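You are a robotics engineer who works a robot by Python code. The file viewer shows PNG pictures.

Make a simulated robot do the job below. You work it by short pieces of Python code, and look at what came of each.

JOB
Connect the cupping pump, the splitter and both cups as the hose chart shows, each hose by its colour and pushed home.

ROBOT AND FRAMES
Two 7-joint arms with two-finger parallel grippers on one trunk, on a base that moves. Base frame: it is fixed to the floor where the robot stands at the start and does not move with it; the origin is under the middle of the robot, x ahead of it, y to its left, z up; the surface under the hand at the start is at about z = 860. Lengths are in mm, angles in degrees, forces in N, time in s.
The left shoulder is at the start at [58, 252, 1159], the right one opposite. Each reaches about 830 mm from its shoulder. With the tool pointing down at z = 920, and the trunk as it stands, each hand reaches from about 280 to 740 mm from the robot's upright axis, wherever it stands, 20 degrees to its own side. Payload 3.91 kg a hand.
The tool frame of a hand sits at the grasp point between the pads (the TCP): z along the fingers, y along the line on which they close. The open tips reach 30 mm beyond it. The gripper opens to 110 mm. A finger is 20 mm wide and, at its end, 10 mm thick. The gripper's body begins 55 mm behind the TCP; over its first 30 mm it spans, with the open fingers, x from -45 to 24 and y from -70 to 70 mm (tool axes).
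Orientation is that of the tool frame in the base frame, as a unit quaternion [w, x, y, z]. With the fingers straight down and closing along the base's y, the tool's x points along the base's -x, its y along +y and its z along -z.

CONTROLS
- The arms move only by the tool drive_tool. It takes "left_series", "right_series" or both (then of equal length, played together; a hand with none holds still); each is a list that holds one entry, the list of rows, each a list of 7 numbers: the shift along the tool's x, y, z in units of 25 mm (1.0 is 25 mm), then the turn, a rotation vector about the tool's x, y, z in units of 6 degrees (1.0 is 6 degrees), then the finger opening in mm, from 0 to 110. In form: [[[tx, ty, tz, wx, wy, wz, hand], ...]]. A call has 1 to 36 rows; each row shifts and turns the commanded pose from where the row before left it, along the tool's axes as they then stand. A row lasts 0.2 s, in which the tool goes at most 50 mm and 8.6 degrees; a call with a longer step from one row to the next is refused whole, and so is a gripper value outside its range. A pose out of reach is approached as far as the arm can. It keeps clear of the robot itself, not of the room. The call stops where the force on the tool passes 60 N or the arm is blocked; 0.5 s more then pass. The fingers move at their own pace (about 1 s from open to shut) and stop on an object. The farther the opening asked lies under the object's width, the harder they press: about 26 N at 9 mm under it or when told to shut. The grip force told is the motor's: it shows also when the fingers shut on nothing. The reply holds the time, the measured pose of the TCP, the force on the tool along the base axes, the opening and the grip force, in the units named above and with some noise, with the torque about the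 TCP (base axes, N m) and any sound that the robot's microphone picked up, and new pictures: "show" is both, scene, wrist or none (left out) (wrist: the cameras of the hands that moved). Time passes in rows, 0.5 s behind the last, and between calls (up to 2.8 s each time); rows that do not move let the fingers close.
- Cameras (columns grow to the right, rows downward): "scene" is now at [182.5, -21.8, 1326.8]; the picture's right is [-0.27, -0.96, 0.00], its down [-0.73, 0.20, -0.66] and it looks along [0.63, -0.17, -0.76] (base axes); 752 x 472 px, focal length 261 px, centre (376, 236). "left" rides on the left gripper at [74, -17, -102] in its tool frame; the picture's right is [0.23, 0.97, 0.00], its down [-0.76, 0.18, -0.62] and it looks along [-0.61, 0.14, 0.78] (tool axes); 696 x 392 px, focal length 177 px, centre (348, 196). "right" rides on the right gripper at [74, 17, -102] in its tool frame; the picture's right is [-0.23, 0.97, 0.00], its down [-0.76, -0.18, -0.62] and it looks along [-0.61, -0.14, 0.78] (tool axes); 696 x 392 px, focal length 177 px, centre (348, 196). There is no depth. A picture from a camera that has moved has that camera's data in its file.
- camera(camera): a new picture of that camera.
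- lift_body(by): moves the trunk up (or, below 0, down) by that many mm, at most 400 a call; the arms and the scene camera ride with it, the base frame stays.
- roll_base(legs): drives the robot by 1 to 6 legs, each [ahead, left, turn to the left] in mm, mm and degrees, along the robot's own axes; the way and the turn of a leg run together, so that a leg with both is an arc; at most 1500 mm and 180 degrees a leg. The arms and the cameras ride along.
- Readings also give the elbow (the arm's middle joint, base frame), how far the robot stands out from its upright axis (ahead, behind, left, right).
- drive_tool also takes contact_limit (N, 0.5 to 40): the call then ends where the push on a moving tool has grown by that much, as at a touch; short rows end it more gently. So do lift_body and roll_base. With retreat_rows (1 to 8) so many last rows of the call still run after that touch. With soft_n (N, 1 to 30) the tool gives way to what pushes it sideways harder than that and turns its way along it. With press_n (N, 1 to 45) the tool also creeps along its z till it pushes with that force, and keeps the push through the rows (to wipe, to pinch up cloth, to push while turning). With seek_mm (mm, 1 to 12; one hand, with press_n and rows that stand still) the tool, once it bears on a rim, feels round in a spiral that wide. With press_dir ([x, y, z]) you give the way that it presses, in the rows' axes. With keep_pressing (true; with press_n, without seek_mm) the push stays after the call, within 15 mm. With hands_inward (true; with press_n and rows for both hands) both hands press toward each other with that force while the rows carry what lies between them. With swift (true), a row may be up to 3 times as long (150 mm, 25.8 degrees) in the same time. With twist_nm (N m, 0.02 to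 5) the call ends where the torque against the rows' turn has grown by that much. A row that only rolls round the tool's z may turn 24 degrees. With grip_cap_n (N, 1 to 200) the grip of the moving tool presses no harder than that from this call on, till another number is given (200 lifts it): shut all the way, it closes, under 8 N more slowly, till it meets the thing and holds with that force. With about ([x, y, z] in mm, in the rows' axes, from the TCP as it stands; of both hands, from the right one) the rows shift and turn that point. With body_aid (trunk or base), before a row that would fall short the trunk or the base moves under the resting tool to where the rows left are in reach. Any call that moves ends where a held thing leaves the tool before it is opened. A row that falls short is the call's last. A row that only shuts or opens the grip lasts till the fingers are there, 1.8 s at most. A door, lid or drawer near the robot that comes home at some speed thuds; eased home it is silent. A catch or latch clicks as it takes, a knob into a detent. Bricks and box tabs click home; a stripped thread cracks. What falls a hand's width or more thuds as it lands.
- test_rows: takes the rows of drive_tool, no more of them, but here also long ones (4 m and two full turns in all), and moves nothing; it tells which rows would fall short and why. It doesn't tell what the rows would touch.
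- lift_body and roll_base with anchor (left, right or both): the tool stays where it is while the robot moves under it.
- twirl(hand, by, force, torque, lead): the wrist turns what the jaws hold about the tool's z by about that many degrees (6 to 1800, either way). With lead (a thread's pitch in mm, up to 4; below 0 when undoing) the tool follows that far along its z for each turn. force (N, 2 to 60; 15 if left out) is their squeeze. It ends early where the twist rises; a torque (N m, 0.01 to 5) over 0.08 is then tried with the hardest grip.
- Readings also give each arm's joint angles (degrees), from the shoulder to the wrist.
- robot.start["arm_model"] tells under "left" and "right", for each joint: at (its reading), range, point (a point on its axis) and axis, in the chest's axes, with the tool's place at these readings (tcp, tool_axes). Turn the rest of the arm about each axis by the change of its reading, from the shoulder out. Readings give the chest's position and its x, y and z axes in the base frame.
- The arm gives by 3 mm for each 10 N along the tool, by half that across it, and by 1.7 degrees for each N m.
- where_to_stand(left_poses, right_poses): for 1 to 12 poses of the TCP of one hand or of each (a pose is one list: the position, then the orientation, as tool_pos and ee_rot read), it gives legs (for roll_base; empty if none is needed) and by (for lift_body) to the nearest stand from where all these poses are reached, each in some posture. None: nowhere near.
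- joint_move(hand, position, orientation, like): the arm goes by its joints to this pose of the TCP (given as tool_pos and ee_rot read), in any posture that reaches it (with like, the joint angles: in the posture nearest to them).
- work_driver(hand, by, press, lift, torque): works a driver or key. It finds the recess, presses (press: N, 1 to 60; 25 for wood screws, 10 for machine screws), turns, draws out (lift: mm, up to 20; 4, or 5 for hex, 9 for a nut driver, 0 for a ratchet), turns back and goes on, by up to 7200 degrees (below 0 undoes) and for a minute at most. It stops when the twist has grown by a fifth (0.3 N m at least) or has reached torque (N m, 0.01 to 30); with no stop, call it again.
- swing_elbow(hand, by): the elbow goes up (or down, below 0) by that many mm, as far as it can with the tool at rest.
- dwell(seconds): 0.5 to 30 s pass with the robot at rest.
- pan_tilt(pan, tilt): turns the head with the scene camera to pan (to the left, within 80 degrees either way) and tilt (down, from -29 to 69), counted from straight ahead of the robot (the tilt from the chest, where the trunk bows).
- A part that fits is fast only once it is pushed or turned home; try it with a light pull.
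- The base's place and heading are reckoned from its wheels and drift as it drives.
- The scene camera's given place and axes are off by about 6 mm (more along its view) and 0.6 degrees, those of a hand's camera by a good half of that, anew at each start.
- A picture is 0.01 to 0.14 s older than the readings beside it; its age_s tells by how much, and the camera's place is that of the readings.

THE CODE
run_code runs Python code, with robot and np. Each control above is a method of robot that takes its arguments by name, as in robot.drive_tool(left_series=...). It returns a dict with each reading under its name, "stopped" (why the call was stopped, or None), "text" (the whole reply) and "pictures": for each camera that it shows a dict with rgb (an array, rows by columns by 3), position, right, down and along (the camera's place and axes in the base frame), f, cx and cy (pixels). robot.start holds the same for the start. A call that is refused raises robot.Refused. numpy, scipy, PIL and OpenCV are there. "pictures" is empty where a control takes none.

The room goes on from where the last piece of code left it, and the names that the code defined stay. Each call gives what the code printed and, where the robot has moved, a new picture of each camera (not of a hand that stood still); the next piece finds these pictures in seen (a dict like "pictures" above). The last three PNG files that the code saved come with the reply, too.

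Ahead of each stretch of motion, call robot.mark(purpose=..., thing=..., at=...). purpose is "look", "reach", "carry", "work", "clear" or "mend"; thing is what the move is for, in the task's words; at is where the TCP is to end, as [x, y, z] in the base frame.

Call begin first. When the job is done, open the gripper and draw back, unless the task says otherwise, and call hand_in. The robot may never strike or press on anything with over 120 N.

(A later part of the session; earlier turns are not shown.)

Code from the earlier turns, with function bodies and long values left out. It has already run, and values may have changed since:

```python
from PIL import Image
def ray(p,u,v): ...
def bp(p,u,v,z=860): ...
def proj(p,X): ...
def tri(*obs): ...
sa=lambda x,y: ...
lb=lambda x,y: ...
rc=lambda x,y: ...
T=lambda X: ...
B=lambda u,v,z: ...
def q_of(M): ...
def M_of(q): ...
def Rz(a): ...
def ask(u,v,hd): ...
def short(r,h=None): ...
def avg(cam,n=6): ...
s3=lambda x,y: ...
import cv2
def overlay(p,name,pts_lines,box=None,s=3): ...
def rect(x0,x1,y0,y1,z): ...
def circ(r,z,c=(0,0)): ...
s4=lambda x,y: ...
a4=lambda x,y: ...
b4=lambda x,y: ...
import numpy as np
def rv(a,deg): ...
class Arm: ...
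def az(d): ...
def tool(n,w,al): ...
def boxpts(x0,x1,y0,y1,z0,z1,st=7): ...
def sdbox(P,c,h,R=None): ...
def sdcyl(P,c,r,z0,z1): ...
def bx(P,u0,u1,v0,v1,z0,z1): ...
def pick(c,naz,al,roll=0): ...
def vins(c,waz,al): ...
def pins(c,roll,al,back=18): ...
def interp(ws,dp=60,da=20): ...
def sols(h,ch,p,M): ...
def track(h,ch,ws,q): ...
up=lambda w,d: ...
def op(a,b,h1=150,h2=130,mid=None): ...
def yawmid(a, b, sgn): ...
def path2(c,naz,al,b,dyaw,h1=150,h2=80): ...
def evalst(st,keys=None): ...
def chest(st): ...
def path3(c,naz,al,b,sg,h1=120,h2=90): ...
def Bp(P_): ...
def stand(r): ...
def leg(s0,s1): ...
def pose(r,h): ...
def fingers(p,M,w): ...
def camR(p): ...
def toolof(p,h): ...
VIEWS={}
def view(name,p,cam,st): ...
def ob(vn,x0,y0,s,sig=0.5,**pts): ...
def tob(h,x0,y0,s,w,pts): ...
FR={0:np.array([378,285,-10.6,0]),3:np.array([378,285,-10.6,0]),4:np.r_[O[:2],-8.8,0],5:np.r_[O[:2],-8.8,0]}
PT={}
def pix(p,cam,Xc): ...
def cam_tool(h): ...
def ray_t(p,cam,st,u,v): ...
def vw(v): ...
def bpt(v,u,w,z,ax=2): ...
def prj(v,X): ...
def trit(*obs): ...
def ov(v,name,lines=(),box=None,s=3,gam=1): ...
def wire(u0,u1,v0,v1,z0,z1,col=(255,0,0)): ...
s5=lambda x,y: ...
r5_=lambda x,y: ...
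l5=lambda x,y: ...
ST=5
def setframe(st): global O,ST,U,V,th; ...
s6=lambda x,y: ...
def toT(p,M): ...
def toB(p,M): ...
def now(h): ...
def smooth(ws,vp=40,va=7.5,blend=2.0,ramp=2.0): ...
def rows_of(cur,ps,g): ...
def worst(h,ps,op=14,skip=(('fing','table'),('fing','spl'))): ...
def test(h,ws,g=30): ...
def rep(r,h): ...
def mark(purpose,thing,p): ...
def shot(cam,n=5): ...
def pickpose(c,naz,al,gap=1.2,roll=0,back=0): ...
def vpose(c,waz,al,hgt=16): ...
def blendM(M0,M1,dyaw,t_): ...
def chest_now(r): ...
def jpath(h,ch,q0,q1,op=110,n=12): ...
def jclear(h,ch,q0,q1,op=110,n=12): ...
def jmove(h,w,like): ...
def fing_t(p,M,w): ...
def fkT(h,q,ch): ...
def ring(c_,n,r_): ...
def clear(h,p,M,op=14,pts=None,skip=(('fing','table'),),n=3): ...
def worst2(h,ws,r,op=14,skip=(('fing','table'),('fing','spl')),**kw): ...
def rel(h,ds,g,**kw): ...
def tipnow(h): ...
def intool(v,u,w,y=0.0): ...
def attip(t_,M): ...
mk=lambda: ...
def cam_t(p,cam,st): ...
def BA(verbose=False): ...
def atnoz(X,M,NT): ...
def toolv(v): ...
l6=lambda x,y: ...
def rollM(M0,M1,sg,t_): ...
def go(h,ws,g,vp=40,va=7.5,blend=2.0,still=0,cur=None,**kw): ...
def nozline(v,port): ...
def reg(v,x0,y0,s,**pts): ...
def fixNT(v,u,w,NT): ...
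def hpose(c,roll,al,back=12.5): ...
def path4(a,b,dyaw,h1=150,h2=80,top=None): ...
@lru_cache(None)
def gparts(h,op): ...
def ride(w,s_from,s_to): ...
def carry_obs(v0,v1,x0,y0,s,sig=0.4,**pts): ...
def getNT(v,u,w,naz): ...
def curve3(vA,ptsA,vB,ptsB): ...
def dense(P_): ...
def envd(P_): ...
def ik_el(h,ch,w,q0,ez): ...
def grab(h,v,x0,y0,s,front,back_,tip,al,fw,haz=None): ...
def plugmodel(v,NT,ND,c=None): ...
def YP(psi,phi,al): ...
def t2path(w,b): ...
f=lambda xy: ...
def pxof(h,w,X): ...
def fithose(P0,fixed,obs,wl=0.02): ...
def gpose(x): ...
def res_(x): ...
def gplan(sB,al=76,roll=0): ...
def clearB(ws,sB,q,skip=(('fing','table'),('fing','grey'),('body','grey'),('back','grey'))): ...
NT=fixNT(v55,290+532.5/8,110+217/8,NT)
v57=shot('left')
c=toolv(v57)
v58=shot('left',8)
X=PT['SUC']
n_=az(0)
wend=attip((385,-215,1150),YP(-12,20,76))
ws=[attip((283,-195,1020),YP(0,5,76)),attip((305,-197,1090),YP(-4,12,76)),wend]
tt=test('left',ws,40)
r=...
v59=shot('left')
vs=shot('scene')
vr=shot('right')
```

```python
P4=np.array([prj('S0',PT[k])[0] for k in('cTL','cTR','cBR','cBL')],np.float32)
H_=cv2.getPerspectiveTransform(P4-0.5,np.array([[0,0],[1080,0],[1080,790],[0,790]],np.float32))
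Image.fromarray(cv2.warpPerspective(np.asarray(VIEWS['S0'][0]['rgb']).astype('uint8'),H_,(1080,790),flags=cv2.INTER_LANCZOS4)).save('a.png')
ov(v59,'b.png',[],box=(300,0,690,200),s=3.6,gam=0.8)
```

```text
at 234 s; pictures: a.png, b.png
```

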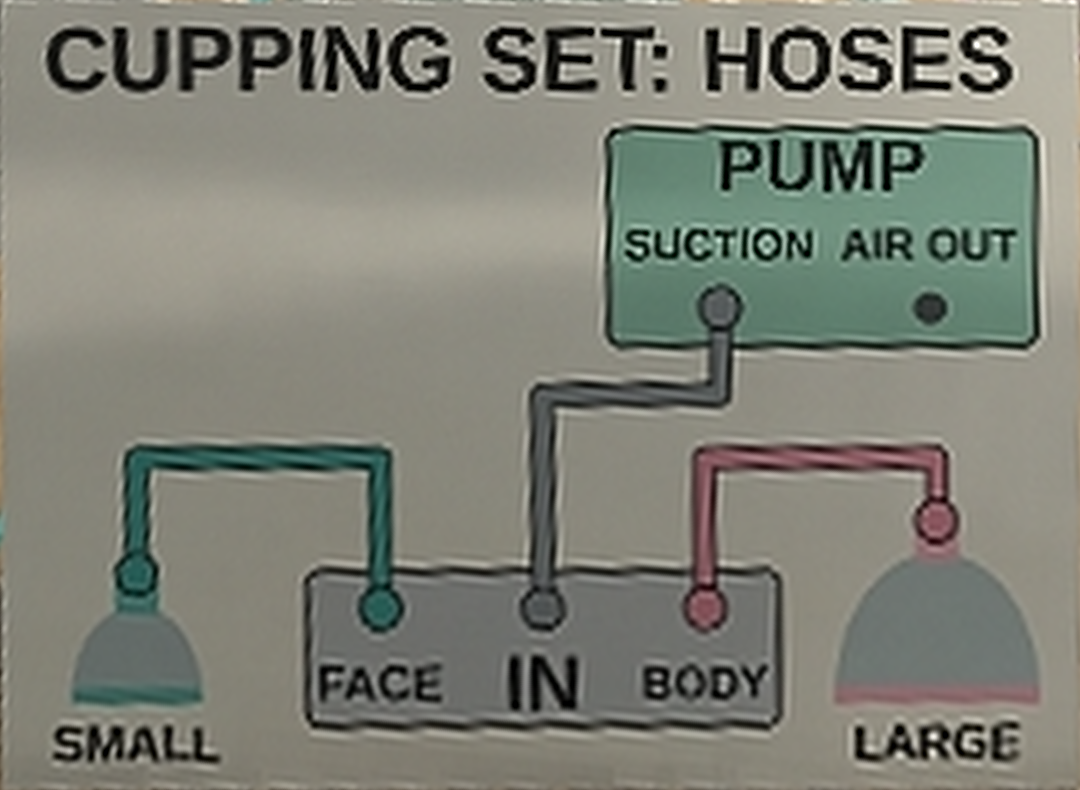

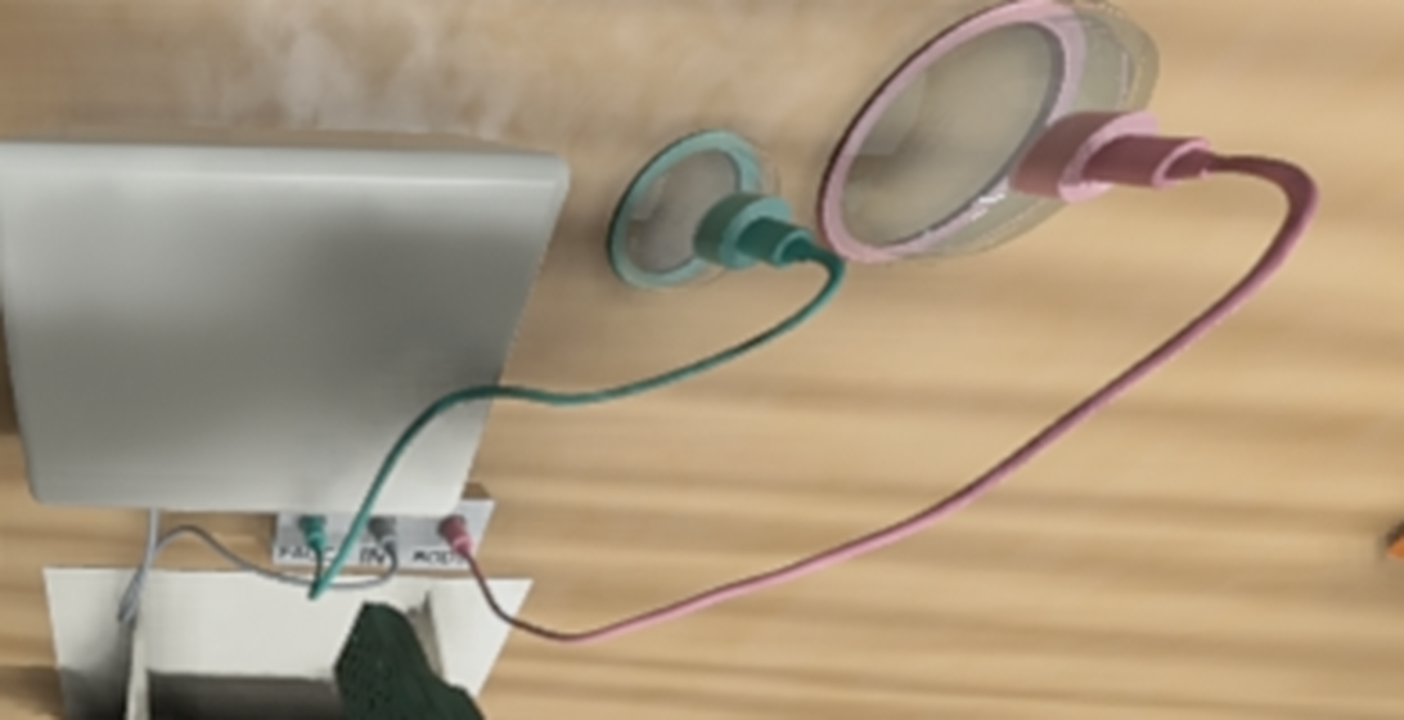

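Request:
hand_in()

```text
Handed in.
```

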